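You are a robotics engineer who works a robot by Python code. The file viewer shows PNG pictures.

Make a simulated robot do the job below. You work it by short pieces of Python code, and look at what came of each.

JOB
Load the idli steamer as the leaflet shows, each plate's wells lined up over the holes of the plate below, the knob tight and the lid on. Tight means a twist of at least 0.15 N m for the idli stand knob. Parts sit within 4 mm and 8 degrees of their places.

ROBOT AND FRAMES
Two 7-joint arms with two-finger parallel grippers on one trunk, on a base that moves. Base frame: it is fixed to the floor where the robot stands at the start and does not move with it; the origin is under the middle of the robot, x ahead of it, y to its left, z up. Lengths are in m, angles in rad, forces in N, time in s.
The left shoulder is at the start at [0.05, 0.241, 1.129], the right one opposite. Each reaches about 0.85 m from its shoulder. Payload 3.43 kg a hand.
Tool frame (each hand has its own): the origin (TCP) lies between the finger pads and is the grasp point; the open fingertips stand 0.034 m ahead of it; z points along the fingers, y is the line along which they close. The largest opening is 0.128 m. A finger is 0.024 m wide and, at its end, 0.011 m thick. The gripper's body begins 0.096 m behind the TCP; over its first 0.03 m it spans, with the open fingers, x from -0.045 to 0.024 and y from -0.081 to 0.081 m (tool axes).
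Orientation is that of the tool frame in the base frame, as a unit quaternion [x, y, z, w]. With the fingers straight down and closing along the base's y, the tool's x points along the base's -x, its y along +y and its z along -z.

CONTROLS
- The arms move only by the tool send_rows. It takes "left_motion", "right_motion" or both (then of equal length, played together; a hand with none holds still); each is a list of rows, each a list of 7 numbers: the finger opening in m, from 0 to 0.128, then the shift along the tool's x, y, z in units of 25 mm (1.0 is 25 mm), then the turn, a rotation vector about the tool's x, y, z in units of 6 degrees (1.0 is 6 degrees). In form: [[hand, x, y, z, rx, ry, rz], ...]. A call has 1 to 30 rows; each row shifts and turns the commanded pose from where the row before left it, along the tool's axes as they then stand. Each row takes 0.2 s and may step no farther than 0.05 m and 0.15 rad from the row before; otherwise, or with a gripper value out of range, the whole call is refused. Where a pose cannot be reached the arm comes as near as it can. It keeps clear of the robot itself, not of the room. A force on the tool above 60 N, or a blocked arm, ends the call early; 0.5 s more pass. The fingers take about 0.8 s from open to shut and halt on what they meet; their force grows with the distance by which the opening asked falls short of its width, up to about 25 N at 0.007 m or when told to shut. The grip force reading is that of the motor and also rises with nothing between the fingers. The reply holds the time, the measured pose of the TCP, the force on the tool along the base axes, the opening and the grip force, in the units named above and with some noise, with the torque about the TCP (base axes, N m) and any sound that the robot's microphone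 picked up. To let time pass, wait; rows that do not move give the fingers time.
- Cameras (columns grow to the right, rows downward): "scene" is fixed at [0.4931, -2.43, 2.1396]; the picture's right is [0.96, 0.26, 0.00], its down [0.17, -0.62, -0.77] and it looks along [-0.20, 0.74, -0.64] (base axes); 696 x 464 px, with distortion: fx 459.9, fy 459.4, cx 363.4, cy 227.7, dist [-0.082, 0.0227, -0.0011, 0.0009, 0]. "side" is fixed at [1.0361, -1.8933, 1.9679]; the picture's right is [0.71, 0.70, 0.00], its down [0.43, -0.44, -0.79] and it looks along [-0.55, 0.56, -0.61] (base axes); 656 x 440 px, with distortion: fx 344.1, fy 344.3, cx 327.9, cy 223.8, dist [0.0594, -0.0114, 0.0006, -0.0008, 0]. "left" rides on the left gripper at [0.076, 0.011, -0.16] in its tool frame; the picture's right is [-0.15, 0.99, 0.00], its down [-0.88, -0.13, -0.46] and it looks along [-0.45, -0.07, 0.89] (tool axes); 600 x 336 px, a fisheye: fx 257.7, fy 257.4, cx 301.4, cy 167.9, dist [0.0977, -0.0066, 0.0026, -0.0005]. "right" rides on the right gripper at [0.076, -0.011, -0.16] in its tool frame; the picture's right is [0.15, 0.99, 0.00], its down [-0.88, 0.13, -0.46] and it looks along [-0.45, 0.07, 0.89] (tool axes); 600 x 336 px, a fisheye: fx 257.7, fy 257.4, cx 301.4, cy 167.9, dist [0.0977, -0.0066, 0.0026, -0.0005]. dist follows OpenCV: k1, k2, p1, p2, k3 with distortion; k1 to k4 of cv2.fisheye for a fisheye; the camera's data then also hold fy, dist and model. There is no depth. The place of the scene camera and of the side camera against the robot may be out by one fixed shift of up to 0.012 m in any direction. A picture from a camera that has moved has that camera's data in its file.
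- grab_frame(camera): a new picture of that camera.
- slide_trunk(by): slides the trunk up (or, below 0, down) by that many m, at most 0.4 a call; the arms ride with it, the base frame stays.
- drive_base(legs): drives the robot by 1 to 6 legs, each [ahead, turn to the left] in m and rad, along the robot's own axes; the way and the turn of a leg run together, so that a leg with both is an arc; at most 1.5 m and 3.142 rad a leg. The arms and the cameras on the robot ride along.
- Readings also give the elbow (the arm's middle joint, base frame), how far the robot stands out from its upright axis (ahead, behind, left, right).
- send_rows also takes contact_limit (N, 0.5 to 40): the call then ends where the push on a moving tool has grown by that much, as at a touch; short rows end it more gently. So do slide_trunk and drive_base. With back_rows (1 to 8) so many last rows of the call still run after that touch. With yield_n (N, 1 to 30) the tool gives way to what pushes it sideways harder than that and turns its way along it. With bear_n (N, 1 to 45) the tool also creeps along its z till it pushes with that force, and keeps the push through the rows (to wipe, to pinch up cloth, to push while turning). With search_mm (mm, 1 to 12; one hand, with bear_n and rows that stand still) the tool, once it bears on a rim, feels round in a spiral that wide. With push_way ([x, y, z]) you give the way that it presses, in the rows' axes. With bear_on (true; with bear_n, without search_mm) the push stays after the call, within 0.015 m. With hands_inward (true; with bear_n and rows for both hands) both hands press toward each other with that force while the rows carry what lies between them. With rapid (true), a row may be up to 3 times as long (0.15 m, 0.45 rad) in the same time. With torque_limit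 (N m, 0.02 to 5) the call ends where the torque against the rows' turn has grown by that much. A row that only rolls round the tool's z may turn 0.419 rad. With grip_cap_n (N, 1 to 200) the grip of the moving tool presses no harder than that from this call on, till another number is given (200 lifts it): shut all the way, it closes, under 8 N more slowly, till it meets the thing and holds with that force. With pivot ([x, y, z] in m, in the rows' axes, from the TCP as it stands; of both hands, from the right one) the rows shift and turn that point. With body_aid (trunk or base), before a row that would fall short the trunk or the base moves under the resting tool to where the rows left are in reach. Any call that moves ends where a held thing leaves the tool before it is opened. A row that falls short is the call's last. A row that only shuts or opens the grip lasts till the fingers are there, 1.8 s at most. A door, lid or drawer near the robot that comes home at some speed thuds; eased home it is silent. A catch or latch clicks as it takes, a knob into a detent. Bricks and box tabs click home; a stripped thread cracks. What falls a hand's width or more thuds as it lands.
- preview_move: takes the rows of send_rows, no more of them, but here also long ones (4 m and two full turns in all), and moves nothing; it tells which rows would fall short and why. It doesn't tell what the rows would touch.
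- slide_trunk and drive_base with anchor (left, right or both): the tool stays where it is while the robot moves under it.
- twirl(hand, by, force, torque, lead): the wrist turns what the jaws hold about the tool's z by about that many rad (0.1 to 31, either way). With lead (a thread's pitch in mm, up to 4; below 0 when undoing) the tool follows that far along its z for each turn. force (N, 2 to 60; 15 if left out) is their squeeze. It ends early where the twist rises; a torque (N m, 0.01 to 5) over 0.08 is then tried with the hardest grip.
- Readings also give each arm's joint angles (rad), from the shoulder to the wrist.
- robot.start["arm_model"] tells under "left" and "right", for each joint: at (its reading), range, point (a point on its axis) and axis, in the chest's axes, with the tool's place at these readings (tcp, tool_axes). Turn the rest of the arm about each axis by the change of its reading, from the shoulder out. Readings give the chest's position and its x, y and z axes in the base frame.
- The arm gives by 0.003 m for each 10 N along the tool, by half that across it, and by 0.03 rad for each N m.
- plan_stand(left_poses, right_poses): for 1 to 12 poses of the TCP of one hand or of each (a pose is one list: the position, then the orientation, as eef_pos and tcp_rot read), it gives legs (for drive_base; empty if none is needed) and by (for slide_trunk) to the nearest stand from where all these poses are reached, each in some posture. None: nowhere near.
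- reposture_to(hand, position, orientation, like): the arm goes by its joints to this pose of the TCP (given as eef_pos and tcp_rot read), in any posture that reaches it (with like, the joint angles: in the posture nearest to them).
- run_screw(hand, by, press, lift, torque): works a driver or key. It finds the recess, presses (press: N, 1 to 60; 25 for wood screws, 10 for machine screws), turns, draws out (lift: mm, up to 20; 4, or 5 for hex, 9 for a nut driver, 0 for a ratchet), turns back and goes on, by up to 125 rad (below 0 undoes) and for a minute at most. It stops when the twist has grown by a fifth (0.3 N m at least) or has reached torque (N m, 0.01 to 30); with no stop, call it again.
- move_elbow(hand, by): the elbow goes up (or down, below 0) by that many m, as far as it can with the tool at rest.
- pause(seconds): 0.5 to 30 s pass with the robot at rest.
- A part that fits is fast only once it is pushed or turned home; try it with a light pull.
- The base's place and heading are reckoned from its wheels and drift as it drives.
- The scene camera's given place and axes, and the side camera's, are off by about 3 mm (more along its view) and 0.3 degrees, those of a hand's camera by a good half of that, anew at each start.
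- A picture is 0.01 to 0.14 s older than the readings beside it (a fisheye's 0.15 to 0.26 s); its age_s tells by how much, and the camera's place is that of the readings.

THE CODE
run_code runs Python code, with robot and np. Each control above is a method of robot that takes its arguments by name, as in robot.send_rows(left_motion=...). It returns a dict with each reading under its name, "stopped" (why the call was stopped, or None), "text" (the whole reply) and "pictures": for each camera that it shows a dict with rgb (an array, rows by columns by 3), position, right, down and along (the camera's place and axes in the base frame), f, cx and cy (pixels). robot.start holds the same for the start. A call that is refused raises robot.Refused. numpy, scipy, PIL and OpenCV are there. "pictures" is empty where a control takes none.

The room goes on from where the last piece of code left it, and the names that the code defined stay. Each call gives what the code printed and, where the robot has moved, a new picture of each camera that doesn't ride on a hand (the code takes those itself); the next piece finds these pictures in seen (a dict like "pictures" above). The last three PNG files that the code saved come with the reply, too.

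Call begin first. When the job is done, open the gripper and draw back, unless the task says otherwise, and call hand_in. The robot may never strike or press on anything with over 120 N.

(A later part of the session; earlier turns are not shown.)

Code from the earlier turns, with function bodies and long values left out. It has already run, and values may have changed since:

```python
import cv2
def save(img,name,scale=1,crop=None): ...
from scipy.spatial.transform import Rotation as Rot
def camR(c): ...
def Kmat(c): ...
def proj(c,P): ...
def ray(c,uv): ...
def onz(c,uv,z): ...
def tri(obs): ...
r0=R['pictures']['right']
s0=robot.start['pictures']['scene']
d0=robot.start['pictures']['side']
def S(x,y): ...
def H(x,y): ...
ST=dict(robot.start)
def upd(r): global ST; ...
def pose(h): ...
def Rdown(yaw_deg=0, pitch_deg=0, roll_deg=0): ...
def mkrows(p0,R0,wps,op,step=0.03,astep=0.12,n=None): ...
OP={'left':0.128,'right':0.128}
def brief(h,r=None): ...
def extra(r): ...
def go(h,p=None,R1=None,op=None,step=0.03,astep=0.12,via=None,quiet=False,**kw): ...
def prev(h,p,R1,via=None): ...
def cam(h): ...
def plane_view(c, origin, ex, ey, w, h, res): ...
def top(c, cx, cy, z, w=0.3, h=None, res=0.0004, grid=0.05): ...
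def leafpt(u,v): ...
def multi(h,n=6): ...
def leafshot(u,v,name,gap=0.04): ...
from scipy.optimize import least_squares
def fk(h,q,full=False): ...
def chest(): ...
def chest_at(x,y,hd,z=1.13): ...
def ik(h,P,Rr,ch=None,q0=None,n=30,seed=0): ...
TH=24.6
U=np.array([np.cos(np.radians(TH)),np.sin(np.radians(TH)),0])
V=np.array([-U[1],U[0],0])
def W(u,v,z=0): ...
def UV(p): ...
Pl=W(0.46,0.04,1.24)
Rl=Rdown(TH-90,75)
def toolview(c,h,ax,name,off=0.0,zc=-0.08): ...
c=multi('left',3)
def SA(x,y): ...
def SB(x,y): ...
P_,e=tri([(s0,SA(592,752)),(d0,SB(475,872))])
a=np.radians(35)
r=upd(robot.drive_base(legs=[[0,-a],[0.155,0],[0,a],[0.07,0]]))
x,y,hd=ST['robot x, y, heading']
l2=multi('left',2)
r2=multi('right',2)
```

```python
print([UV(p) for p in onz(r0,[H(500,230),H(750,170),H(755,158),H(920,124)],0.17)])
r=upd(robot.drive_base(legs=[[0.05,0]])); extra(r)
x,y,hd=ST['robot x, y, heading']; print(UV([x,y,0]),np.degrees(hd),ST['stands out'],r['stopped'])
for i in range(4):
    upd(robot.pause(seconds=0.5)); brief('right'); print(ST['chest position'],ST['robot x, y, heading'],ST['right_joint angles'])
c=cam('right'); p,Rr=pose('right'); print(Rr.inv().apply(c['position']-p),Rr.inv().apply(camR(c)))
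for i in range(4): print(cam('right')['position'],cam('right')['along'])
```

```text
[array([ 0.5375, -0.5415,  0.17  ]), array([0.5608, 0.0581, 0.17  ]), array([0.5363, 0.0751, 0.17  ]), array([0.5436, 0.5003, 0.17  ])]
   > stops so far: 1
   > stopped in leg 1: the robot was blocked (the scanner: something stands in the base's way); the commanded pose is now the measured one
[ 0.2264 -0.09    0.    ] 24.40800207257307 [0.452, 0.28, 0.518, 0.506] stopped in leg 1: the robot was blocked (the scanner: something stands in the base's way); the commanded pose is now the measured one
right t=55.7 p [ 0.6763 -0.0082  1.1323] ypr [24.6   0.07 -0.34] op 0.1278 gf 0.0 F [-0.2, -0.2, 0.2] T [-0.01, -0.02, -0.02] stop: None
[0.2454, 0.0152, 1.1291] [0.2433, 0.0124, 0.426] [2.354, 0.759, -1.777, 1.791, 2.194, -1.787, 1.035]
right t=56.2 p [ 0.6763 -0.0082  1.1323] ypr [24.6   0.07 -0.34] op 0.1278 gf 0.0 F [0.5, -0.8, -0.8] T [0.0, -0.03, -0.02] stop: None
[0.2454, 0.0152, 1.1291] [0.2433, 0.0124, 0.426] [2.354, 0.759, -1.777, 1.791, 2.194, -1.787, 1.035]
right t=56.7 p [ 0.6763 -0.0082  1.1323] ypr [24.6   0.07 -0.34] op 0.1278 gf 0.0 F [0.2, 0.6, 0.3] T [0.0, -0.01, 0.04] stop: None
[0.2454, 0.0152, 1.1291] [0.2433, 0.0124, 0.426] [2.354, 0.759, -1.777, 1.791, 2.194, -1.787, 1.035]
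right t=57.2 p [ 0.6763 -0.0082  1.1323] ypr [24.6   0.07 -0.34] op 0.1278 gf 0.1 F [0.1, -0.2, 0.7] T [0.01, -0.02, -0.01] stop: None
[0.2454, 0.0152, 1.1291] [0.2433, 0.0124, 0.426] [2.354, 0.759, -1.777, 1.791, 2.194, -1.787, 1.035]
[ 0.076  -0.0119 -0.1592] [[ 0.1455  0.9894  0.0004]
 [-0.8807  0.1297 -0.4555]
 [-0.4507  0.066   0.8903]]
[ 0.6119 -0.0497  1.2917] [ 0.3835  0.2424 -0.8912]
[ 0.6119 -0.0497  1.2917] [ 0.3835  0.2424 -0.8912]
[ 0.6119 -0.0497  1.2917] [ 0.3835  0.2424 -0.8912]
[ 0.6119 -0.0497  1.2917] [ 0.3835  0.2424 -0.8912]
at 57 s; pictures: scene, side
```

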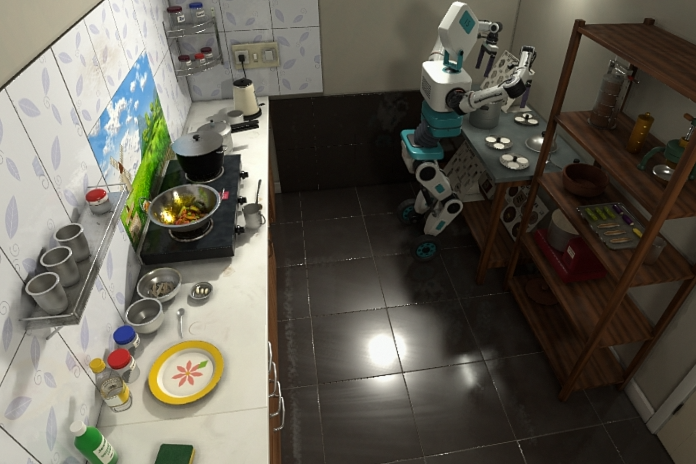

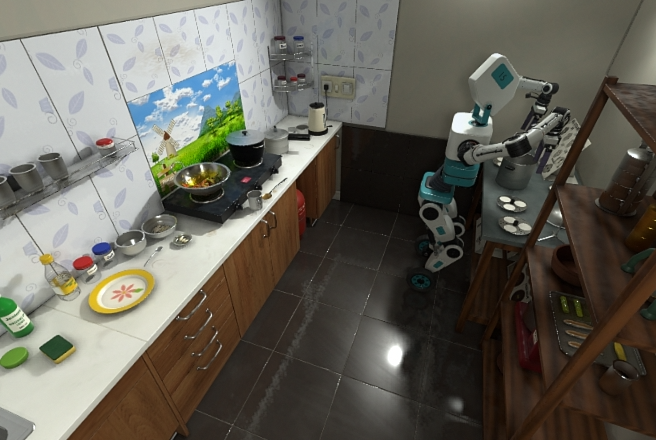

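```python
CMD={h:pose(h) for h in('left','right')}
def sync(h): CMD[h]=pose(h)
def go(h,p=None,R1=None,op=None,step=0.03,astep=0.12,via=None,quiet=False,hold=0,**kw):
    p0,R0=CMD[h]
    pm,Rm=pose(h)
    if np.linalg.norm(pm-p0)>0.008 or (Rm.inv()*R0).magnitude()>0.03:
        print('  resync',h,pm-p0,np.degrees((Rm.inv()*R0).magnitude())); p0,R0=pm,Rm
    if op is not None: OP[h]=op
    if p is None: p=p0
    wps=(via or [])+[(p,R1)]
    Rl=R0
    for w in wps:
        if w[1] is not None: Rl=w[1]
    rows=mkrows(p0,R0,wps,OP[h],step,astep)+[[OP[h],0,0,0,0,0,0]]*hold
    CMD[h]=(np.array(p,float),Rl)
    while rows:
        r=upd(robot.send_rows(**{h+'_motion':rows[:30]},**kw)); rows=rows[30:]
        for ln in r['text'].split('\n'):
            k=ln.split(':')[0]
            if k not in robot.start and 'joints allow' not in ln and k!='stops so far': print('   >',ln)
        if r['stopped'] or 'out of reach' in r['text']:
            sync(h); break
    if not quiet: brief(h)
    return r
def brief(h,r=None):
    p,Rr=pose(h)
    e=(Rr*Rot.from_quat([0,1,0,0]).inv()).as_euler('ZYX',degrees=True); e[0]-=TH; e[1]*=-1
    print(h,'t=%.1f'%ST['clock'],'uvz',UV(p),'err mm',np.round(UV(p-CMD[h][0])*1000,1),'ypr',np.round(e,2),'op',ST[h+'_opening'],'gf',ST[h+'_finger_force'],'F',ST[h+'_ft_force'],'T',ST[h+'_ft_torque'],'stop:',ST.get('stopped'))
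def RT(yaw=0,pitch=0,roll=0): return Rdown(TH+yaw,pitch,roll)
def shot(h,n=2):
    upd(robot.pause(seconds=0.5)); c=multi(h,n); c['tcp']=pose(h); c['cmd']=CMD[h]; c['q']=ST[h+'_joint angles']; c['h']=h; c['op']=ST[h+'_opening']; return c
def topuv(c,u,v,z,w=0.3,h=None,res=0.0004,grid=0.02):
    h=h or w
    im=plane_view(c,W(u,v,z),-V,-U,w,h,res).copy(); ny,nx=im.shape[:2]
    if grid:
        for x in np.arange(np.ceil((u-h/2)/grid),np.floor((u+h/2)/grid)+1)*grid:
            b=int(round((u-x)/res+(ny-1)/2)); cv2.putText(im,'%.2f'%x,(0,b+4),0,0.35,(255,255,0),1)
            for y in np.arange(np.ceil((v-w/2)/grid),np.floor((v+w/2)/grid)+1)*grid:
                a=int(round((v-y)/res+(nx-1)/2)); cv2.drawMarker(im,(a,b),(255,0,0),cv2.MARKER_CROSS,3,1)
        for y in np.arange(np.ceil((v-w/2)/grid),np.floor((v+w/2)/grid)+1)*grid:
            a=int(round((v-y)/res+(nx-1)/2)); cv2.putText(im,'%.2f'%y,(a-14,10),0,0.35,(255,255,0),1)
    return im
def tile(ims,cols):
    h=max(i.shape[0] for i in ims); w=max(i.shape[1] for i in ims); rows=-(-len(ims)//cols)
    o=np.zeros((rows*h,cols*w,3),np.uint8)
    for k,i in enumerate(ims): o[(k//cols)*h:(k//cols)*h+i.shape[0],(k%cols)*w:(k%cols)*w+i.shape[1]]=i
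    return o
VR=[]
for (u,v,z,yaw,pit,rol) in [(0.577,-0.26,1.0,0,0,0),(0.577,-0.26,0.94,0,0,0),(0.577,-0.27,0.96,-50,0,0),(0.59,-0.26,1.0,-90,0,0),(0.577,-0.25,0.97,45,0,0),(0.57,-0.25,0.98,90,0,0),(0.57,-0.25,0.96,30,20,0),(0.60,-0.33,1.02,0,10,0)]:
    go('right',W(u,v,z),RT(yaw,pit,rol)); c=shot('right'); VR.append(c)
    p,Rr=c['tcp']; print('    cam in tool',Rr.inv().apply(c['position']-p),Rr.inv().apply(c['along']))
save(tile([topuv(c,0.577,-0.24,0.825,0.2,0.2,0.0005) for c in VR],4),'a.png'); save(VR[1],'b.png',2)
```

```text
right t=58.7 uvz [ 0.5757 -0.2602  1.0002] err mm [-1.3 -0.2  0.2] ypr [-0. -0.  0.] op 0.1278 gf 0.0 F [-0.3, 0.6, -0.2] T [-0.04, 0.01, -0.01] stop: None
    cam in tool [ 0.0746 -0.0106 -0.1583] [-0.4492  0.065   0.8911]
right t=60.0 uvz [ 0.5783 -0.2588  0.9393] err mm [ 1.3  1.2 -0.7] ypr [-0.    0.02  0.11] op 0.1278 gf 0.0 F [-0.4, 0.4, -0.2] T [0.02, -0.01, -0.01] stop: None
    cam in tool [ 0.0757 -0.0123 -0.1604] [-0.4503  0.0665  0.8904]
right t=62.5 uvz [ 0.5787 -0.2697  0.9601] err mm [1.7 0.3 0.1] ypr [-50.01   0.09   0.14] op 0.1278 gf 0.0 F [-0.3, 0.3, 0.3] T [-0.02, 0.04, 0.01] stop: None
    cam in tool [ 0.0757 -0.0126 -0.1589] [-0.4504  0.0645  0.8904]
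right t=64.6 uvz [ 0.5888 -0.2601  0.9989] err mm [-1.2 -0.1 -1.1] ypr [-90.36  -0.     0.  ] op 0.1278 gf 0.1 F [-0.4, 0.5, 0.4] T [-0.02, 0.0, -0.02] stop: None
    cam in tool [ 0.0762 -0.0102 -0.1604] [-0.4497  0.0653  0.8908]
right t=69.4 uvz [ 0.5769 -0.2496  0.9702] err mm [-0.1  0.4  0.2] ypr [45.2  -0.15  0.38] op 0.1278 gf 0.0 F [0.8, -0.2, -0.2] T [0.02, -0.01, -0.01] stop: None
    cam in tool [ 0.0779 -0.0123 -0.1597] [-0.4524  0.0674  0.8892]
right t=71.8 uvz [ 0.5702 -0.2499  0.9811] err mm [0.2 0.1 1.1] ypr [90.15  0.03  0.16] op 0.1278 gf 0.0 F [0.7, 0.2, 0.6] T [-0.01, 0.02, -0.02] stop: None
    cam in tool [ 0.0762 -0.0102 -0.1589] [-0.4505  0.0659  0.8904]
right t=74.6 uvz [ 0.5692 -0.2502  0.9596] err mm [-0.8 -0.2 -0.4] ypr [29.91 19.9   0.12] op 0.1278 gf 0.1 F [-0.1, -0.5, 0.6] T [0.02, 0.01, -0.01] stop: None
    cam in tool [ 0.0756 -0.0109 -0.1596] [-0.4531  0.0674  0.889 ]
right t=76.7 uvz [ 0.5993 -0.33    1.0204] err mm [-0.7 -0.   0.4] ypr [-0.15 10.08 -0.07] op 0.1278 gf 0.0 F [0.4, -0.1, 0.1] T [-0.02, -0.01, 0.02] stop: None
    cam in tool [ 0.077  -0.011  -0.1588] [-0.4515  0.0688  0.8895]
at 77 s; pictures: scene, side, a.png, b.png
```

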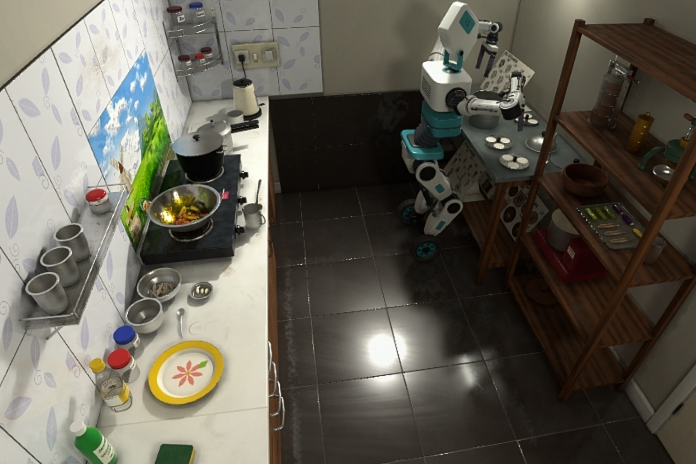

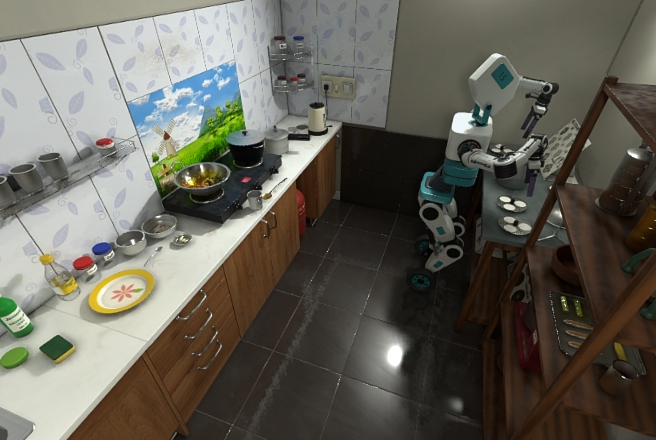

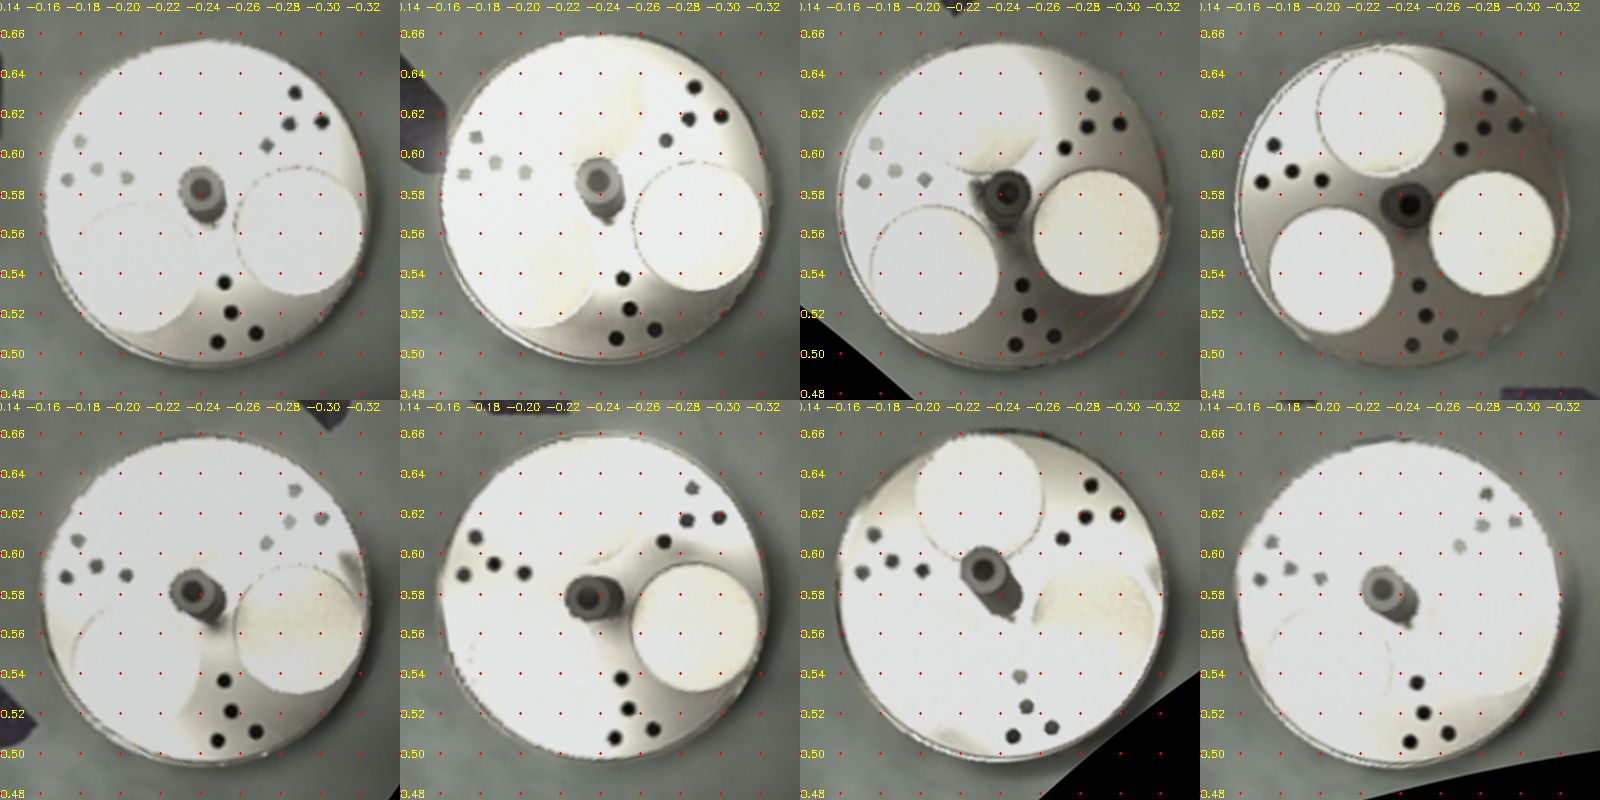

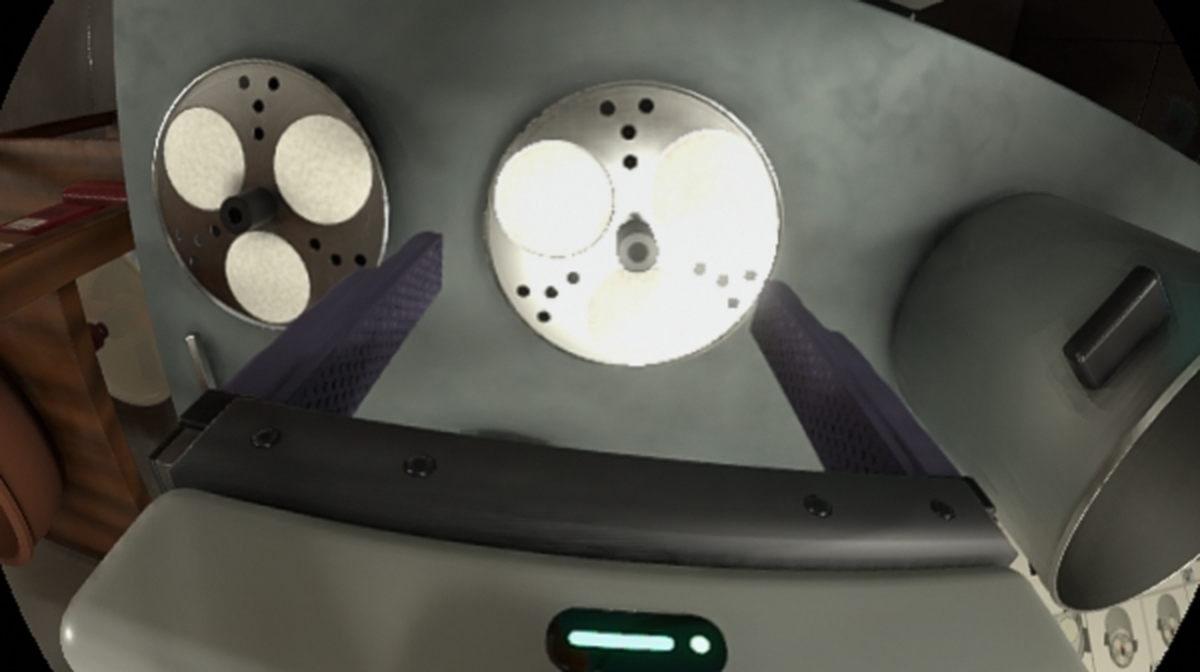

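```python
PAT=[0.042,0.057,0.069,0.010]
def holes_local(pat=None):
    r1,r2,r3,w=pat if pat is not None else PAT; o=[]
    for k in range(3):
        a=k*2*np.pi/3; Rm=np.array([[np.cos(a),-np.sin(a)],[np.sin(a),np.cos(a)]])
        for q in[(r1,0),(r2,0),(r3,w),(r3,-w)]: o.append(np.r_[Rm@q,0])
    return np.array(o)
def plateR(ang): return Rot.from_euler('z',TH+ang,degrees=True)   # ang: direction of a hole group in table frame
def detect(c,Pc,Rp,search=0.006,minc=8):
    res=0.0004; M=Rp.as_matrix()
    g=plane_view(c,Pc,M[:,0],M[:,1],0.2,0.2,res).astype(np.float32).mean(2); N=g.shape[0]
    lg=g
    dog=cv2.GaussianBlur(lg,(0,0),0.0045/res)-cv2.GaussianBlur(lg,(0,0),0.0018/res)
    out={}
    for i,q in enumerate(holes_local()):
        a,b=q[0]/res+(N-1)/2,q[1]/res+(N-1)/2; s=int(search/res); a0,b0=int(round(a))-s,int(round(b))-s
        pt=dog[b0:b0+2*s+1,a0:a0+2*s+1]; j,k=np.unravel_index(pt.argmax(),pt.shape)
        if min(j,k)==0 or max(j,k)==2*s or pt[j,k]<minc: continue
        A,B=a0+k,b0+j
        # ring test: all round brighter than centre
        ring=np.array([g[int(round(B+0.006/res*np.sin(t))),int(round(A+0.006/res*np.cos(t)))] for t in np.arange(12)*np.pi/6])
        cen=g[B-2:B+3,A-2:A+3].mean()
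        if (ring-cen).min()<0.45*np.median(ring-cen) or np.median(ring-cen)<12: continue
        da=0.5*(dog[B,A-1]-dog[B,A+1])/(dog[B,A-1]-2*dog[B,A]+dog[B,A+1]); db=0.5*(dog[B-1,A]-dog[B+1,A])/(dog[B-1,A]-2*dog[B,A]+dog[B+1,A])
        P=Pc+M[:,0]*(A+da-(N-1)/2)*res+M[:,1]*(B+db-(N-1)/2)*res
        uv=proj(c,P)[0]
        if 3<uv[0]<596 and 3<uv[1]<332: out[i]=uv
    return out
def withpose(c,p,Rm):  # Rm: rows right,down,along
    d=dict(c); d['position']=np.array(p); d['right'],d['down'],d['along']=Rm; return d
def find_plate(c,u,v,z,rng=0.015):
    res=0.001; g=plane_view(c,W(u,v,z),U,V,0.24,0.24,res).astype(np.float32).mean(2); N=g.shape[0]
    dog=np.clip(cv2.GaussianBlur(g,(0,0),4.5)-cv2.GaussianBlur(g,(0,0),1.8),-12,12); best=(-1e9,)
    s=int(rng/res)
    for ang in np.arange(0,120,1.5):
        q=Rot.from_euler('z',ang,degrees=True).apply(holes_local()); acc=0
        for x,y,_ in q:
            a,b=int(round(x/res+(N-1)/2)),int(round(y/res+(N-1)/2)); acc=acc+dog[b-s:b+s+1,a-s:a+s+1]
        j,k=np.unravel_index(acc.argmax(),acc.shape)
        if acc[j,k]>best[0]: best=(acc[j,k],u+(k-s)*res,v+(j-s)*res,ang)
    return best
print(find_plate(VR[3],0.577,-0.24,0.825),find_plate(VR[1],0.584,-0.454,0.825))
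PL={'C':[0.576,-0.2415,0.825,74.4]}
b=find_plate(VR[1],0.584,-0.454,0.825); PL['D']=[b[1],b[2],0.825,b[3]]
def collect(views,names):
    obs=[]
    for vi,c in enumerate(views):
        for n in names:
            u,v,z,a=PL[n]; d=detect(c,W(u,v,z),plateR(a))
            if len(d)>=4: obs.append((vi,n,d))
    return obs
obsR=collect(VR,['C','D']); print([(o[0],o[1],len(o[2])) for o in obsR])
def nominal(h,views):
    ps=[];Rs=[]
    for c in views:
        p,Rr=c['tcp']; ps.append(Rr.inv().apply(c['position']-p)); Rs.append(Rr.inv()*Rot.from_matrix(camR(c).T))
    return np.mean(ps,0),Rot.concatenate(Rs).mean()
NOM={'right':(np.array([0.076,-0.011,-0.16]),nominal('right',VR)[1])}
print(nominal('right',VR)[0],NOM['right'][1].as_matrix().T)
def campose(c,src,x):
    h=c['h']; tp,tR=NOM[h]
    if src=='cam': p,Rc=c['position'],Rot.from_matrix(camR(c).T)
    elif src=='fk':
        pp,Rm=fk(h,c['q']); cp,cR=chest(); Rr=Rot.from_matrix(cR@Rm); p=cR@pp+cp+Rr.apply(tp); Rc=Rr*tR
    else:
        pp,Rr=c[src]; p=pp+Rr.apply(tp); Rc=Rr*tR
    return withpose(c,p+Rc.apply(x[:3]),(Rc*Rot.from_rotvec(x[3:6])).as_matrix().T)
def bundle(views,obs,names,src,fitpat=True):
    def unpack(x): return x[:6],x[6:10],{n:x[10+4*i:14+4*i] for i,n in enumerate(names)}
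    def res(x):
        m,pat,pl=unpack(x); hl=holes_local(pat if fitpat else PAT); o=[]
        for vi,n,d in obs:
            c=campose(views[vi],src,m); u,v,z,a=pl[n]; ids=list(d)
            o.append((proj(c,W(u,v,z)+plateR(a).apply(hl[ids]))-np.array([d[i] for i in ids])).ravel())
        return np.r_[np.concatenate(o),m[:3]/0.002,m[3:]/0.003,(pat-PAT)*10]
    x0=np.r_[np.zeros(6),PAT,np.concatenate([PL[n] for n in names])]
    s=least_squares(res,x0,x_scale='jac',loss='soft_l1'); m,pat,pl=unpack(s.x)
    print(src,'rms px',np.sqrt(np.mean(s.fun[:-10]**2)).round(3),'mount mm',m[:3]*1000,'deg',np.degrees(m[3:]),'pat',pat,pl)
    return m,pat,pl
for src in('cam','tcp','cmd','fk'): bundle(VR,obsR,['C','D'],src)
```

```text
(np.float32(144.0), np.float64(0.575), np.float64(-0.241), np.float64(70.5)) (np.float32(102.54522), np.float64(0.584), np.float64(-0.464), np.float64(57.0))
[(0, 'C', 12), (0, 'D', 10), (1, 'C', 12), (1, 'D', 8), (2, 'C', 12), (3, 'C', 12), (4, 'C', 12), (4, 'D', 4), (5, 'C', 12), (6, 'C', 12), (6, 'D', 4), (7, 'C', 12), (7, 'D', 5)]
[ 0.0761 -0.0113 -0.1594] [[ 0.1461  0.9893  0.0003]
 [-0.8805  0.1302 -0.4557]
 [-0.4509  0.0664  0.8901]]
cam rms px 0.432 mount mm [ 0.5642 -0.0272  2.8428] deg [-0.4667  0.2067 -0.2077] pat [0.0396 0.0544 0.0666 0.0094] {'C': array([ 0.5762, -0.242 ,  0.8373, 73.06  ]), 'D': array([ 0.5823, -0.4526,  0.8365, 58.4564])}
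tcp rms px 0.534 mount mm [-1.1183 -0.686   3.918 ] deg [-0.2569  0.4517  0.0211] pat [0.0402 0.0553 0.0676 0.0095] {'C': array([ 0.5767, -0.2412,  0.8317, 72.9419]), 'D': array([ 0.5821, -0.4551,  0.8303, 58.3561])}
cmd rms px 0.29 mount mm [1.4046 1.9287 2.4282] deg [-0.0175  0.052  -0.1108] pat [0.04   0.055  0.0673 0.0095] {'C': array([ 0.5767, -0.2416,  0.8352, 72.8979]), 'D': array([ 0.5817, -0.4541,  0.8362, 58.4632])}
fk rms px 0.228 mount mm [0.4211 0.6087 3.4437] deg [-0.0825  0.0419 -0.0311] pat [0.0401 0.0552 0.0675 0.0095] {'C': array([ 0.5767, -0.2421,  0.8331, 72.785 ]), 'D': array([ 0.5814, -0.4557,  0.8331, 58.1975])}
at 77 s; pictures: none, as the robot has not moved
```

```python
CH=chest()
def fkw(h,q=None):
    pp,Rm=fk(h,q if q is not None else ST[h+'_joint angles']); return CH[1]@pp+CH[0],Rot.from_matrix(CH[1]@Rm)
for c in VR:
    p,Rr=fkw('right',c['q']); print(np.round(UV(p-c['cmd'][0])*1000,2),np.round(np.degrees((Rr*c['cmd'][1].inv()).as_rotvec()),2),'|',np.round(UV(p-c['tcp'][0])*1000,2),np.round(np.degrees((Rr*c['tcp'][1].inv()).as_rotvec()),2))
go('right',W(0.69,-0.13,0.98),RT(20),op=0.02)
go('right',W(0.69,-0.13,0.865),RT(20))
go('right',W(0.69,-0.13,0.835),RT(20),step=0.002,contact_limit=3)
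upd(robot.pause(seconds=0.6)); brief('right'); print(UV(fkw('right')[0]))
go('right',W(0.66,-0.25,1.05),RT(0),via=[(W(0.69,-0.13,0.97),None)],op=0.02)
VL=[]
for (u,v,z,yaw,pit,rol) in [(0.57,0.30,1.03,0,0,0),(0.57,0.31,0.95,0,0,0),(0.57,0.31,0.97,50,0,0),(0.57,0.31,1.0,80,0,0),(0.57,0.30,0.97,-45,0,0),(0.57,0.29,0.98,-90,0,0),(0.56,0.29,0.96,-30,20,0),(0.56,0.38,0.99,20,0,0)]:
    go('left',W(u,v,z),RT(yaw,pit,rol)); c=shot('left'); VL.append(c)
print(ST['chest position'])
save(tile([topuv(c,0.569,0.289,0.833,0.2,0.2,0.0005) for c in VL],4),'a.png'); save(VL[-1],'b.png',2)
```

```text
[-0.07  0.01  0.12] [ 0.08  0.08 -0.04] | [ 1.04  0.37 -0.48] [-0.04  0.05 -0.04]
[-0.06  0.07  0.22] [ 0.16 -0.   -0.04] | [-0.86 -1.11  0.52] [ 0.05 -0.03 -0.04]
[0.8  0.16 0.31] [ 0.17 -0.18  0.18] | [-0.09 -0.86 -0.09] [-0.03 -0.02 -0.04]
[ 0.6  -0.54 -0.27] [ 0.05 -0.   -0.24] | [ 1.84 -0.44  0.93] [ 0.05 -0.   -0.13]
[ 0.04 -0.88  0.69] [ 0.08  0.35 -0.01] | [-0.01 -1.21  0.49] [ 0.18 -0.   -0.05]
[-0.58 -0.2   0.32] [-0.07  0.3   0.12] | [-1.14 -0.3  -0.28] [-0.09  0.04  0.07]
[-1.02 -0.47  0.95] [ 0.02  0.19 -0.07] | [-0.24 -0.3   1.35] [ 0.04  0.03 -0.03]
[-0.93 -0.1   0.02] [ 0.05 -0.1  -0.07] | [-0.23 -0.06 -0.28] [ 0.08 -0.    0.09]
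right t=79.2 uvz [ 0.6906 -0.1299  0.9778] err mm [ 0.6  0.1 -2.2] ypr [19.81 -0.36  0.02] op 0.0197 gf 0.1 F [-0.7, -0.1, 1.0] T [0.0, -0.04, 0.0] stop: None
right t=80.5 uvz [ 0.6893 -0.1303  0.8658] err mm [-0.7 -0.3  0.8] ypr [19.81 -0.11  0.04] op 0.0197 gf 0.1 F [0.5, -0.3, 0.0] T [0.03, -0.02, 0.02] stop: None
   > stopped in row 8 (right hand): the force on the tool changed by as much as was asked; the commanded pose now lies on the row's line, as far along as the tool got
right t=82.5 uvz [ 0.6892 -0.1293  0.8541] err mm [0. 0. 0.] ypr [19.81 -0.11  0.04] op 0.0197 gf 0.1 F [0.9, -1.1, 0.3] T [0.02, 0.01, 0.0] stop: stopped in row 8 (right hand): the force on the tool changed by as much as was asked; the commanded pose now lies on the row's line, as far along as the tool got
right t=83.1 uvz [ 0.6898 -0.1307  0.8537] err mm [ 0.6 -1.4 -0.4] ypr [19.81 -0.11  0.04] op 0.0197 gf 0.1 F [-0.3, -0.5, 0.3] T [-0.02, 0.01, -0.03] stop: None
[ 0.6896 -0.1296  0.8526]
right t=85.3 uvz [ 0.661  -0.2514  1.0503] err mm [ 1.  -1.4  0.3] ypr [-0.    0.35  0.51] op 0.0197 gf 0.0 F [0.1, 0.8, 0.1] T [0.01, -0.01, 0.0] stop: None
left t=86.9 uvz [0.5709 0.3026 1.0276] err mm [ 0.9  2.6 -2.4] ypr [ 0.36  0.06 -0.25] op 0.1279 gf 0.1 F [0.2, 0.1, 0.1] T [0.03, 0.04, -0.01] stop: None
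left t=88.4 uvz [0.5705 0.3117 0.9491] err mm [ 0.5  1.7 -0.9] ypr [-0.    0.09 -0.14] op 0.1279 gf 0.1 F [-0.6, 0.1, -0.5] T [0.0, 0.01, -0.01] stop: None
left t=90.8 uvz [0.5693 0.3107 0.9695] err mm [-0.7  0.7 -0.5] ypr [50.13  0.25 -0.05] op 0.1279 gf 0.1 F [-0.4, 0.7, 0.1] T [0.01, -0.01, -0.01] stop: None
left t=92.7 uvz [0.5698 0.3095 1.0002] err mm [-0.2 -0.5  0.2] ypr [80.35 -0.11 -0.23] op 0.1279 gf 0.1 F [0.4, -0.3, 0.8] T [0.01, -0.01, -0.01] stop: None
left t=97.4 uvz [0.5696 0.301  0.968 ] err mm [-0.4  1.  -2. ] ypr [-44.88  -0.23  -0.04] op 0.1279 gf 0.0 F [0.0, -0.1, -0.1] T [-0.02, -0.01, -0.03] stop: None
left t=99.7 uvz [0.5698 0.2902 0.9795] err mm [-0.2  0.2 -0.5] ypr [-90.1    0.22  -0.13] op 0.1279 gf 0.1 F [-0.8, -0.2, -0.4] T [-0.02, 0.01, -0.01] stop: None
left t=102.7 uvz [0.5591 0.2914 0.9587] err mm [-0.9  1.4 -1.3] ypr [-29.59  19.83  -0.06] op 0.1279 gf 0.1 F [-0.3, 0.2, 0.3] T [0.01, 0.0, 0.03] stop: None
left t=105.2 uvz [0.559  0.3801 0.9883] err mm [-1.   0.1 -1.7] ypr [20.17  0.06 -0.15] op 0.1279 gf 0.0 F [-0.1, -0.6, 0.1] T [0.04, 0.02, -0.02] stop: None
[0.2469, 0.0153, 1.1283]
at 106 s; pictures: scene, side, a.png, b.png
```

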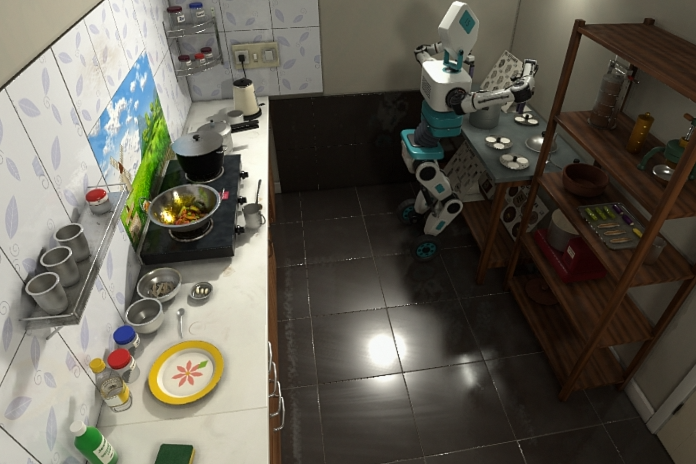

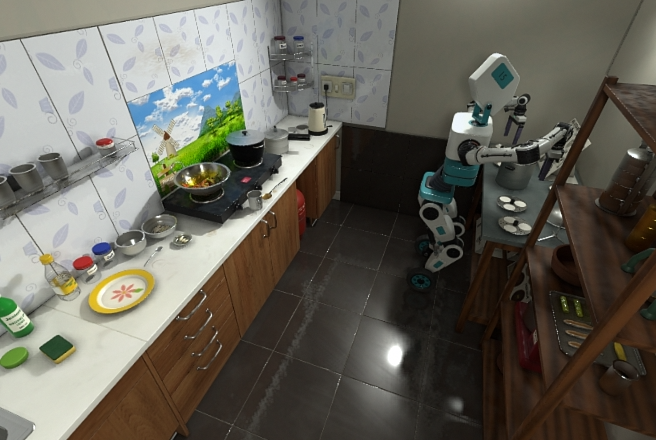

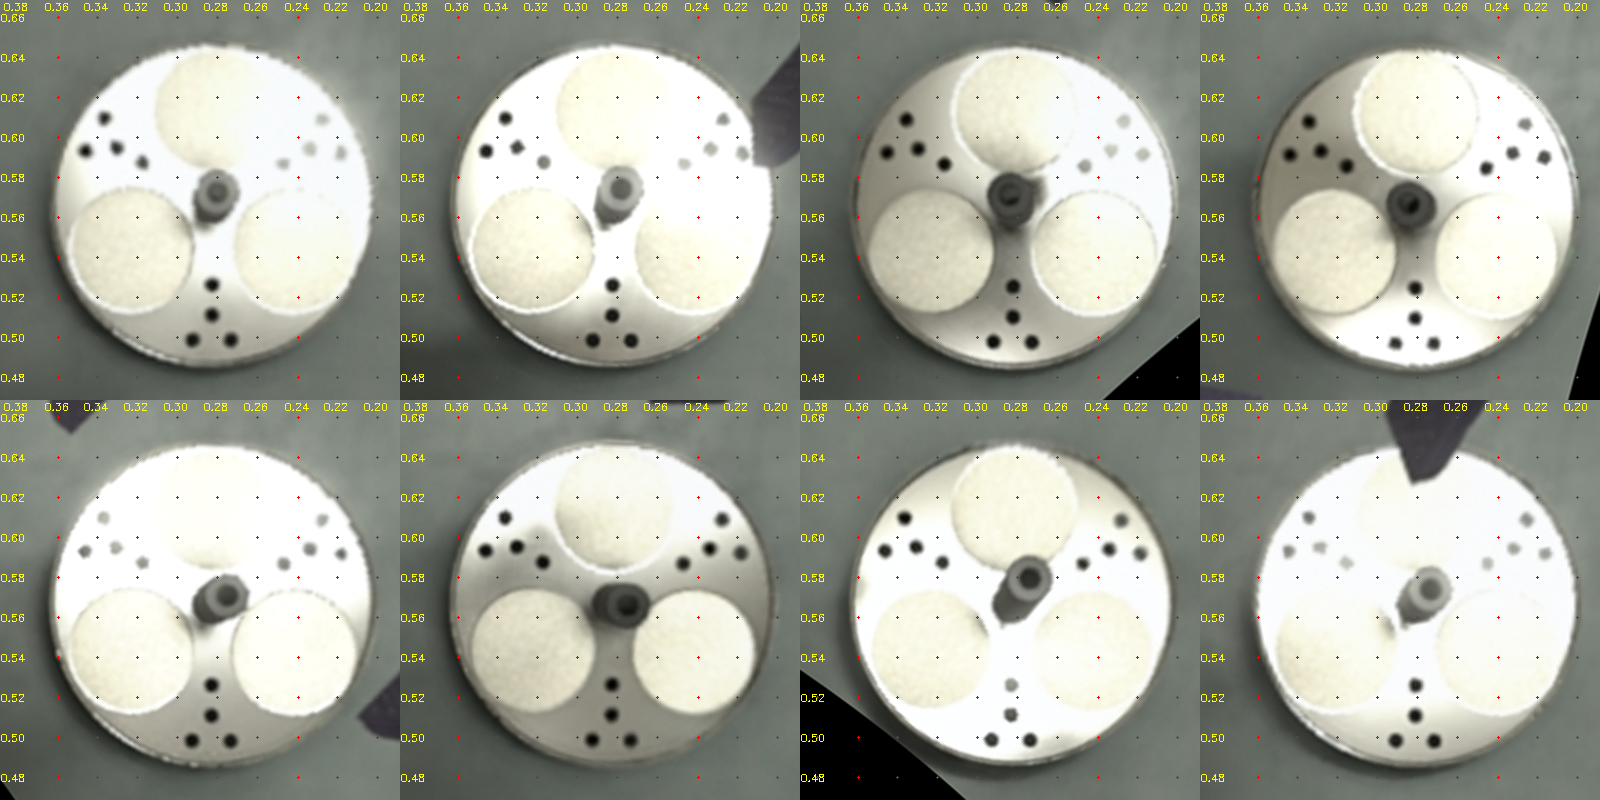

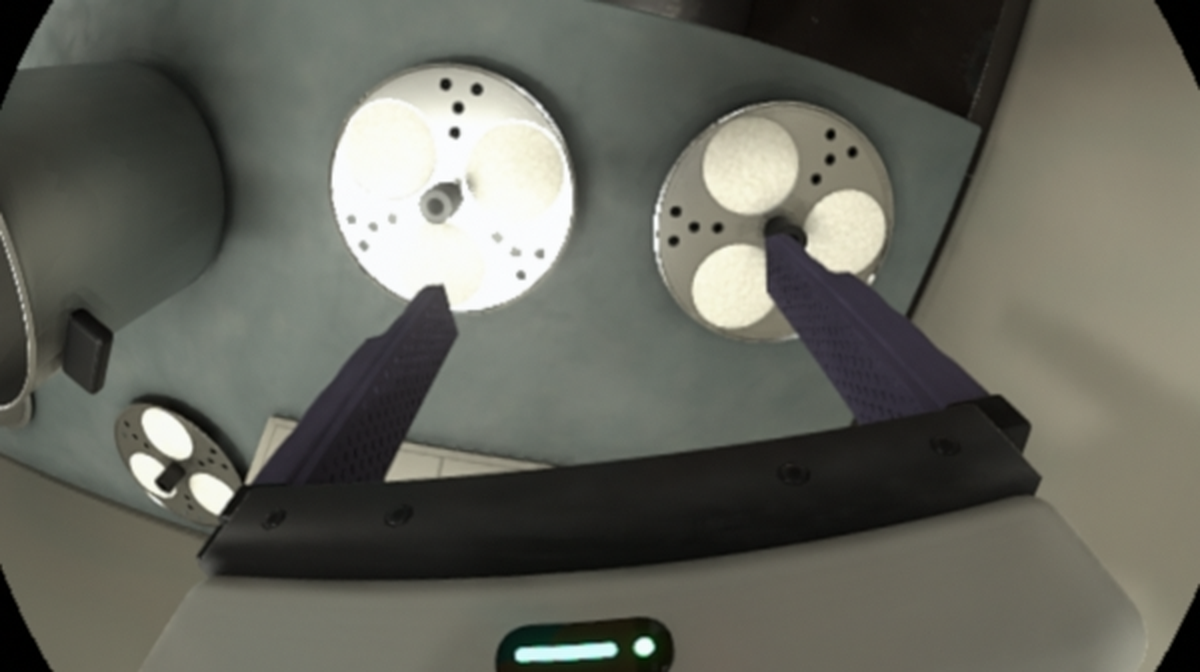

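```python
print(ST['trunk travel left (down, up)'])
PAT=[0.040,0.055,0.0673,0.0095]
TR0=ST['trunk travel left (down, up)'][1]
def campose(c,src,x):
    h=c['h']; tp,tR=NOM[h]
    if src=='cam': p,Rc=c['position'],Rot.from_matrix(camR(c).T)
    else:
        pp,Rr=(c['fk'] if 'fk' in c else fkw(h,c['q'])) if src=='fk' else c[src]; p=pp+Rr.apply(tp); Rc=Rr*tR
    return withpose(c,p+Rc.apply(x[:3]),(Rc*Rot.from_rotvec(x[3:6])).as_matrix().T)
NOM['left']=(np.array([0.076,0.011,-0.16]),nominal('left',VL)[1])
b=find_plate(VL[1],0.566,0.282,0.833); PL['B']=[b[1],b[2],0.833,b[3]]
b=find_plate(VL[-1],0.544,0.49,0.833); PL['A']=[b[1],b[2],0.833,b[3]]
obsL=collect(VL,['A','B']); print([(o[0],o[1],len(o[2])) for o in obsL])
for src in('cam','tcp','cmd','fk'): mL,_,plL=bundle(VL,obsL,['A','B'],src,False)
PL['C']=[0.5767,-0.2421,0.8331,72.785]; PL['D']=[0.5814,-0.4557,0.8331,58.2]
obsR=collect(VR,['C','D']); mR,_,plR=bundle(VR,obsR,['C','D'],'fk',False)
MNT={'left':mL,'right':mR}
for d in(plL,plR): PL.update({k:list(v) for k,v in d.items()})
def shot(h,n=2):
    upd(robot.pause(seconds=0.5)); c=multi(h,n); c['tcp']=pose(h); c['cmd']=CMD[h]; c['q']=ST[h+'_joint angles']; c['h']=h; c['op']=ST[h+'_opening']; c['fk']=fkw(h)
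    if abs(ST['trunk travel left (down, up)'][1]-TR0)>0.0015 or np.linalg.norm(c['fk'][0]-c['tcp'][0])>0.005: print('!!! trunk or base moved',ST['trunk travel left (down, up)'],c['fk'][0]-c['tcp'][0])
    return campose(c,'fk',MNT[h])
PV=[]
go('left',W(0.57,0.28,1.10),RT(0,0))
for (u,v,z,yaw,pit) in[(0.58,0.05,1.09,0,0),(0.58,0.04,1.09,-70,0)]:
    go('left',W(u,v,z),RT(yaw,pit)); PV.append(shot('left'))
go('left',W(0.55,0.30,1.10),RT(0,0))
go('right',W(0.62,-0.2,1.10),RT(0),op=0.128)
for (u,v,z,yaw,pit) in[(0.58,0.0,1.09,0,0),(0.58,0.0,1.09,70,0)]:
    go('right',W(u,v,z),RT(yaw,pit)); PV.append(shot('right'))
save(tile([topuv(c,0.583,0.022,0.995,0.28,0.28,0.0005) for c in PV],2),'a.png')
```

```text
[-0.301, 0.1]
[(0, 'A', 12), (0, 'B', 12), (1, 'A', 12), (1, 'B', 11), (2, 'A', 5), (2, 'B', 12), (3, 'A', 8), (3, 'B', 12), (4, 'B', 12), (5, 'B', 12), (6, 'B', 12), (7, 'A', 8), (7, 'B', 12)]
cam rms px 0.322 mount mm [-0.4319 -0.202   2.8912] deg [-0.0802 -0.086   0.093 ] pat [0.04   0.055  0.0673 0.0095] {'A': array([ 0.5464,  0.4901,  0.8338, 40.5494]), 'B': array([ 0.5668,  0.282 ,  0.8348, 59.3182])}
tcp rms px 0.435 mount mm [ 0.1441 -1.855   3.8644] deg [-0.3049 -0.0425 -0.0888] pat [0.04   0.055  0.0673 0.0095] {'A': array([ 0.5469,  0.4915,  0.8315, 40.748 ]), 'B': array([ 0.5678,  0.2827,  0.8327, 59.4805])}
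cmd rms px 0.394 mount mm [-0.5236  0.0492  0.6698] deg [-0.2632  0.0682  0.02  ] pat [0.04   0.055  0.0673 0.0095] {'A': array([ 0.5469,  0.4905,  0.8366, 40.4105]), 'B': array([ 0.5677,  0.2819,  0.8369, 59.2738])}
fk rms px 0.287 mount mm [-0.812   2.1225 -0.1168] deg [ 0.0588 -0.0559  0.3891] pat [0.04   0.055  0.0673 0.0095] {'A': array([ 0.5471,  0.4908,  0.8336, 40.2677]), 'B': array([ 0.5668,  0.282 ,  0.8356, 59.0789])}
fk rms px 0.224 mount mm [0.2014 0.5677 3.8463] deg [-0.101   0.086  -0.0271] pat [0.04   0.055  0.0673 0.0095] {'C': array([ 0.5767, -0.2421,  0.8336, 72.802 ]), 'D': array([ 0.5815, -0.455 ,  0.8335, 58.2629])}
left t=107.1 uvz [0.5708 0.2805 1.0982] err mm [ 0.8  0.5 -1.8] ypr [0.22 0.16 0.2 ] op 0.1279 gf 0.1 F [-0.2, 0.6, -1.0] T [-0.02, 0.0, 0.0] stop: None
left t=109.2 uvz [0.5792 0.0509 1.0864] err mm [-0.8  0.9 -3.6] ypr [0.36 0.25 0.06] op 0.1279 gf 0.1 F [0.6, 0.1, -0.1] T [0.02, 0.01, 0.0] stop: None
left t=112.3 uvz [0.5796 0.0389 1.0873] err mm [-0.4 -1.1 -2.7] ypr [-69.78   0.32   0.13] op 0.1279 gf 0.1 F [0.4, 0.9, -0.5] T [0.04, 0.0, -0.02] stop: None
left t=115.4 uvz [0.5491 0.3011 1.0967] err mm [-0.9  1.1 -3.3] ypr [-0.    0.2  -0.16] op 0.1279 gf 0.1 F [-0.5, 0.2, -0.1] T [-0.01, 0.0, -0.02] stop: None
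right t=116.5 uvz [ 0.6216 -0.2016  1.1011] err mm [ 1.6 -1.6  1.1] ypr [0.36 0.25 0.06] op 0.1277 gf 0.0 F [0.5, -1.0, 0.0] T [0.04, 0.02, -0.01] stop: None
right t=118.4 uvz [ 0.5785 -0.0003  1.0908] err mm [-1.5 -0.3  0.8] ypr [ 0.22  0.45 -0.1 ] op 0.1277 gf 0.2 F [-0.6, -0.4, -0.1] T [0.02, 0.0, 0.02] stop: None
right t=121.7 uvz [ 0.5802 -0.0015  1.0907] err mm [ 0.2 -1.5  0.7] ypr [70.02  0.08 -0.08] op 0.1277 gf 0.0 F [-0.5, 0.2, -0.5] T [-0.02, -0.01, -0.01] stop: None
at 122 s; pictures: scene, side, a.png
```

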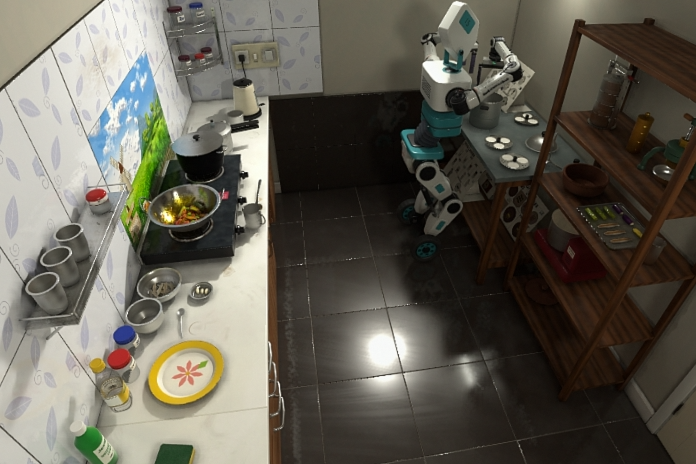

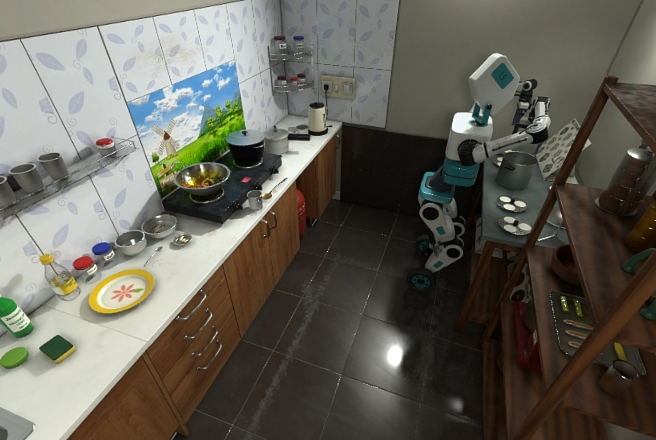

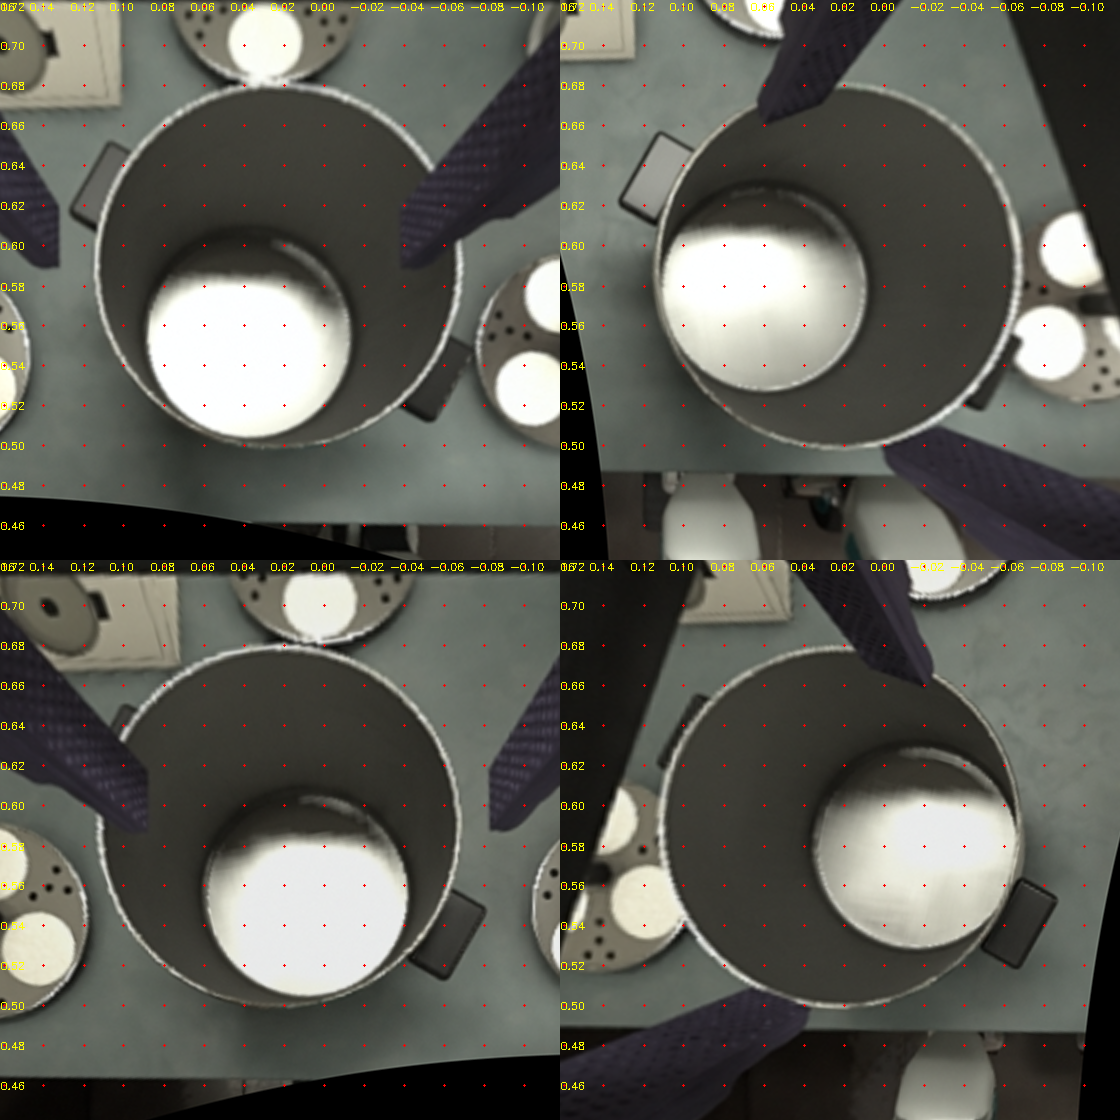

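```python
from scipy.ndimage import map_coordinates, gaussian_filter1d
def circ_pts(c,C,r,mode='ridge',band=0.004,n=90,Rp=None,sig=0.0008,minc=4):
    g=c['rgb'].astype(float).mean(2); M=(Rp.as_matrix() if Rp is not None else np.c_[U,V,[0,0,1]]); out=[]
    ds=0.0002; rs=np.arange(r-band-0.004,r+band+0.004,ds); k0=int(0.004/ds)
    for t in np.arange(n)*2*np.pi/n:
        d=M[:,0]*np.cos(t)+M[:,1]*np.sin(t); uv=proj(c,C+rs[:,None]*d)
        if uv.min()<1 or uv[:,0].max()>598 or uv[:,1].max()>334: continue
        pr=map_coordinates(g,[uv[:,1],uv[:,0]],order=1)
        if mode=='ridge': s=gaussian_filter1d(pr,sig/ds)-gaussian_filter1d(pr,3*sig/ds)
        else:
            s=gaussian_filter1d(pr,sig/ds,order=1)*sig/ds*2.5
            s={'up':s,'down':-s,'abs':np.abs(s)}[mode]
        k=k0+s[k0:-k0].argmax()
        if s[k]>minc and k0<k<len(rs)-k0-1: out.append(uv[k])
    return np.array(out)
def fit_circle(views,u,v,z,r,mode='ridge',fixz=False,fixr=False,band=0.004,it=2,**kw):
    x=np.array([u,v,z,r],float)
    for i in range(it):
        pts=[circ_pts(c,W(*x[:3]),x[3],mode,band if i==0 else band*0.6,**kw) for c in views]
        def res(y):
            o=[]
            for c,p in zip(views,pts):
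                if len(p): o.append((np.linalg.norm(onz(c,p,y[2])-W(*y[:3]),axis=1)-y[3])*1000)
            return np.r_[np.concatenate(o),(y[2]-z)*(1e6 if fixz else 0.1),(y[3]-r)*(1e6 if fixr else 0.1)]
        s=least_squares(res,x,loss='cauchy',f_scale=0.4,x_scale=0.001); x=s.x
    return x,round(float(np.median(np.abs(s.fun[:-2]))),2),[len(p) for p in pts]
print('all',fit_circle(PV,0.59,0.022,0.995,0.09))
print('L',fit_circle(PV[:2],0.59,0.022,0.995,0.09)); print('R',fit_circle(PV[2:],0.59,0.022,0.995,0.09))
for c in PV: print(fit_circle([c],0.59,0.022,0.995,0.09,fixr=True))
def T4(i,x,y): return proj(PV[i],W(0.583-(y-279.5-560*(i//2))*0.0005,0.022-(x-279.5-560*(i%2))*0.0005,0.995))[0]
hs=[tri([(PV[0],T4(0,108,142)),(PV[1],T4(1,660,132))]),tri([(PV[0],T4(0,70,214)),(PV[1],T4(1,619,204))]),tri([(PV[2],T4(2,487,910)),(PV[3],T4(3,1058,899))]),tri([(PV[2],T4(2,446,980)),(PV[3],T4(3,1018,969))])]
hs=[UV(h[0]) for h in hs]; print(hs); d=(hs[0]+hs[1]-hs[2]-hs[3])/2; print('handle axis',np.degrees(np.arctan2(d[1],d[0])))
go('right',W(0.64,-0.25,1.10),RT(0,10))
SV=[]
for (u,v,z,yaw,pit) in[(0.69,-0.42,1.07,-25,15),(0.73,-0.42,1.05,-65,20),(0.66,-0.42,0.98,-35,40)]:
    go('right',W(u,v,z),RT(yaw,pit)); SV.append(shot('right')); print(UV(ST['right_elbow']))
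save(tile([topuv(c,0.76,-0.503,0.845,0.24,0.24,0.0005) for c in SV],3),'a.png'); save(SV[0],'b.png',2); save(SV[2],'c.png',2)
```

```text
all (array([0.5902, 0.0224, 0.9939, 0.0905]), 0.42, [79, 79, 81, 77])
L (array([0.5898, 0.0232, 0.9958, 0.0904]), 0.21, [80, 78])
R (array([0.5896, 0.022 , 0.9955, 0.0894]), 0.24, [81, 80])
(array([0.5894, 0.0232, 0.9972, 0.09  ]), 0.14, [80])
(array([0.5896, 0.0235, 0.9965, 0.09  ]), 0.19, [78])
(array([0.5901, 0.0224, 0.9945, 0.09  ]), 0.15, [81])
(array([0.5897, 0.0227, 0.9935, 0.09  ]), 0.16, [80])
[array([0.6646, 0.1117, 0.9734]), array([0.6269, 0.1339, 0.9693]), array([ 0.5521, -0.0886,  0.9701]), array([ 0.5136, -0.0664,  0.9689])]
handle axis 60.60104056331282
right t=124.8 uvz [ 0.6391 -0.2489  1.1021] err mm [-0.9  1.1  2.1] ypr [ 0.21 10.1   0.01] op 0.1277 gf 0.0 F [-0.1, 0.4, -0.2] T [0.01, -0.01, -0.01] stop: None
right t=126.7 uvz [ 0.6904 -0.4191  1.0686] err mm [ 0.4  0.9 -1.4] ypr [-25.17  15.17  -0.04] op 0.1277 gf 0.0 F [0.9, -0.1, -0.1] T [-0.02, 0.01, -0.02] stop: None
[ 0.4176 -0.5938  1.2226]
right t=128.8 uvz [ 0.7307 -0.4207  1.052 ] err mm [ 0.7 -0.7  2. ] ypr [-65.03  20.08   0.15] op 0.1277 gf 0.0 F [-0.7, -1.0, 0.0] T [0.03, 0.0, 0.01] stop: None
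[ 0.4725 -0.5452  1.2407]
right t=130.8 uvz [ 0.6605 -0.4184  0.9804] err mm [0.5 1.6 0.4] ypr [-34.61  40.14  -0.01] op 0.1277 gf 0.0 F [-0.1, -0.9, -0.3] T [0.02, -0.03, -0.04] stop: None
[ 0.4094 -0.6049  1.1976]
at 131 s; pictures: scene, side, a.png, b.png, c.png
```

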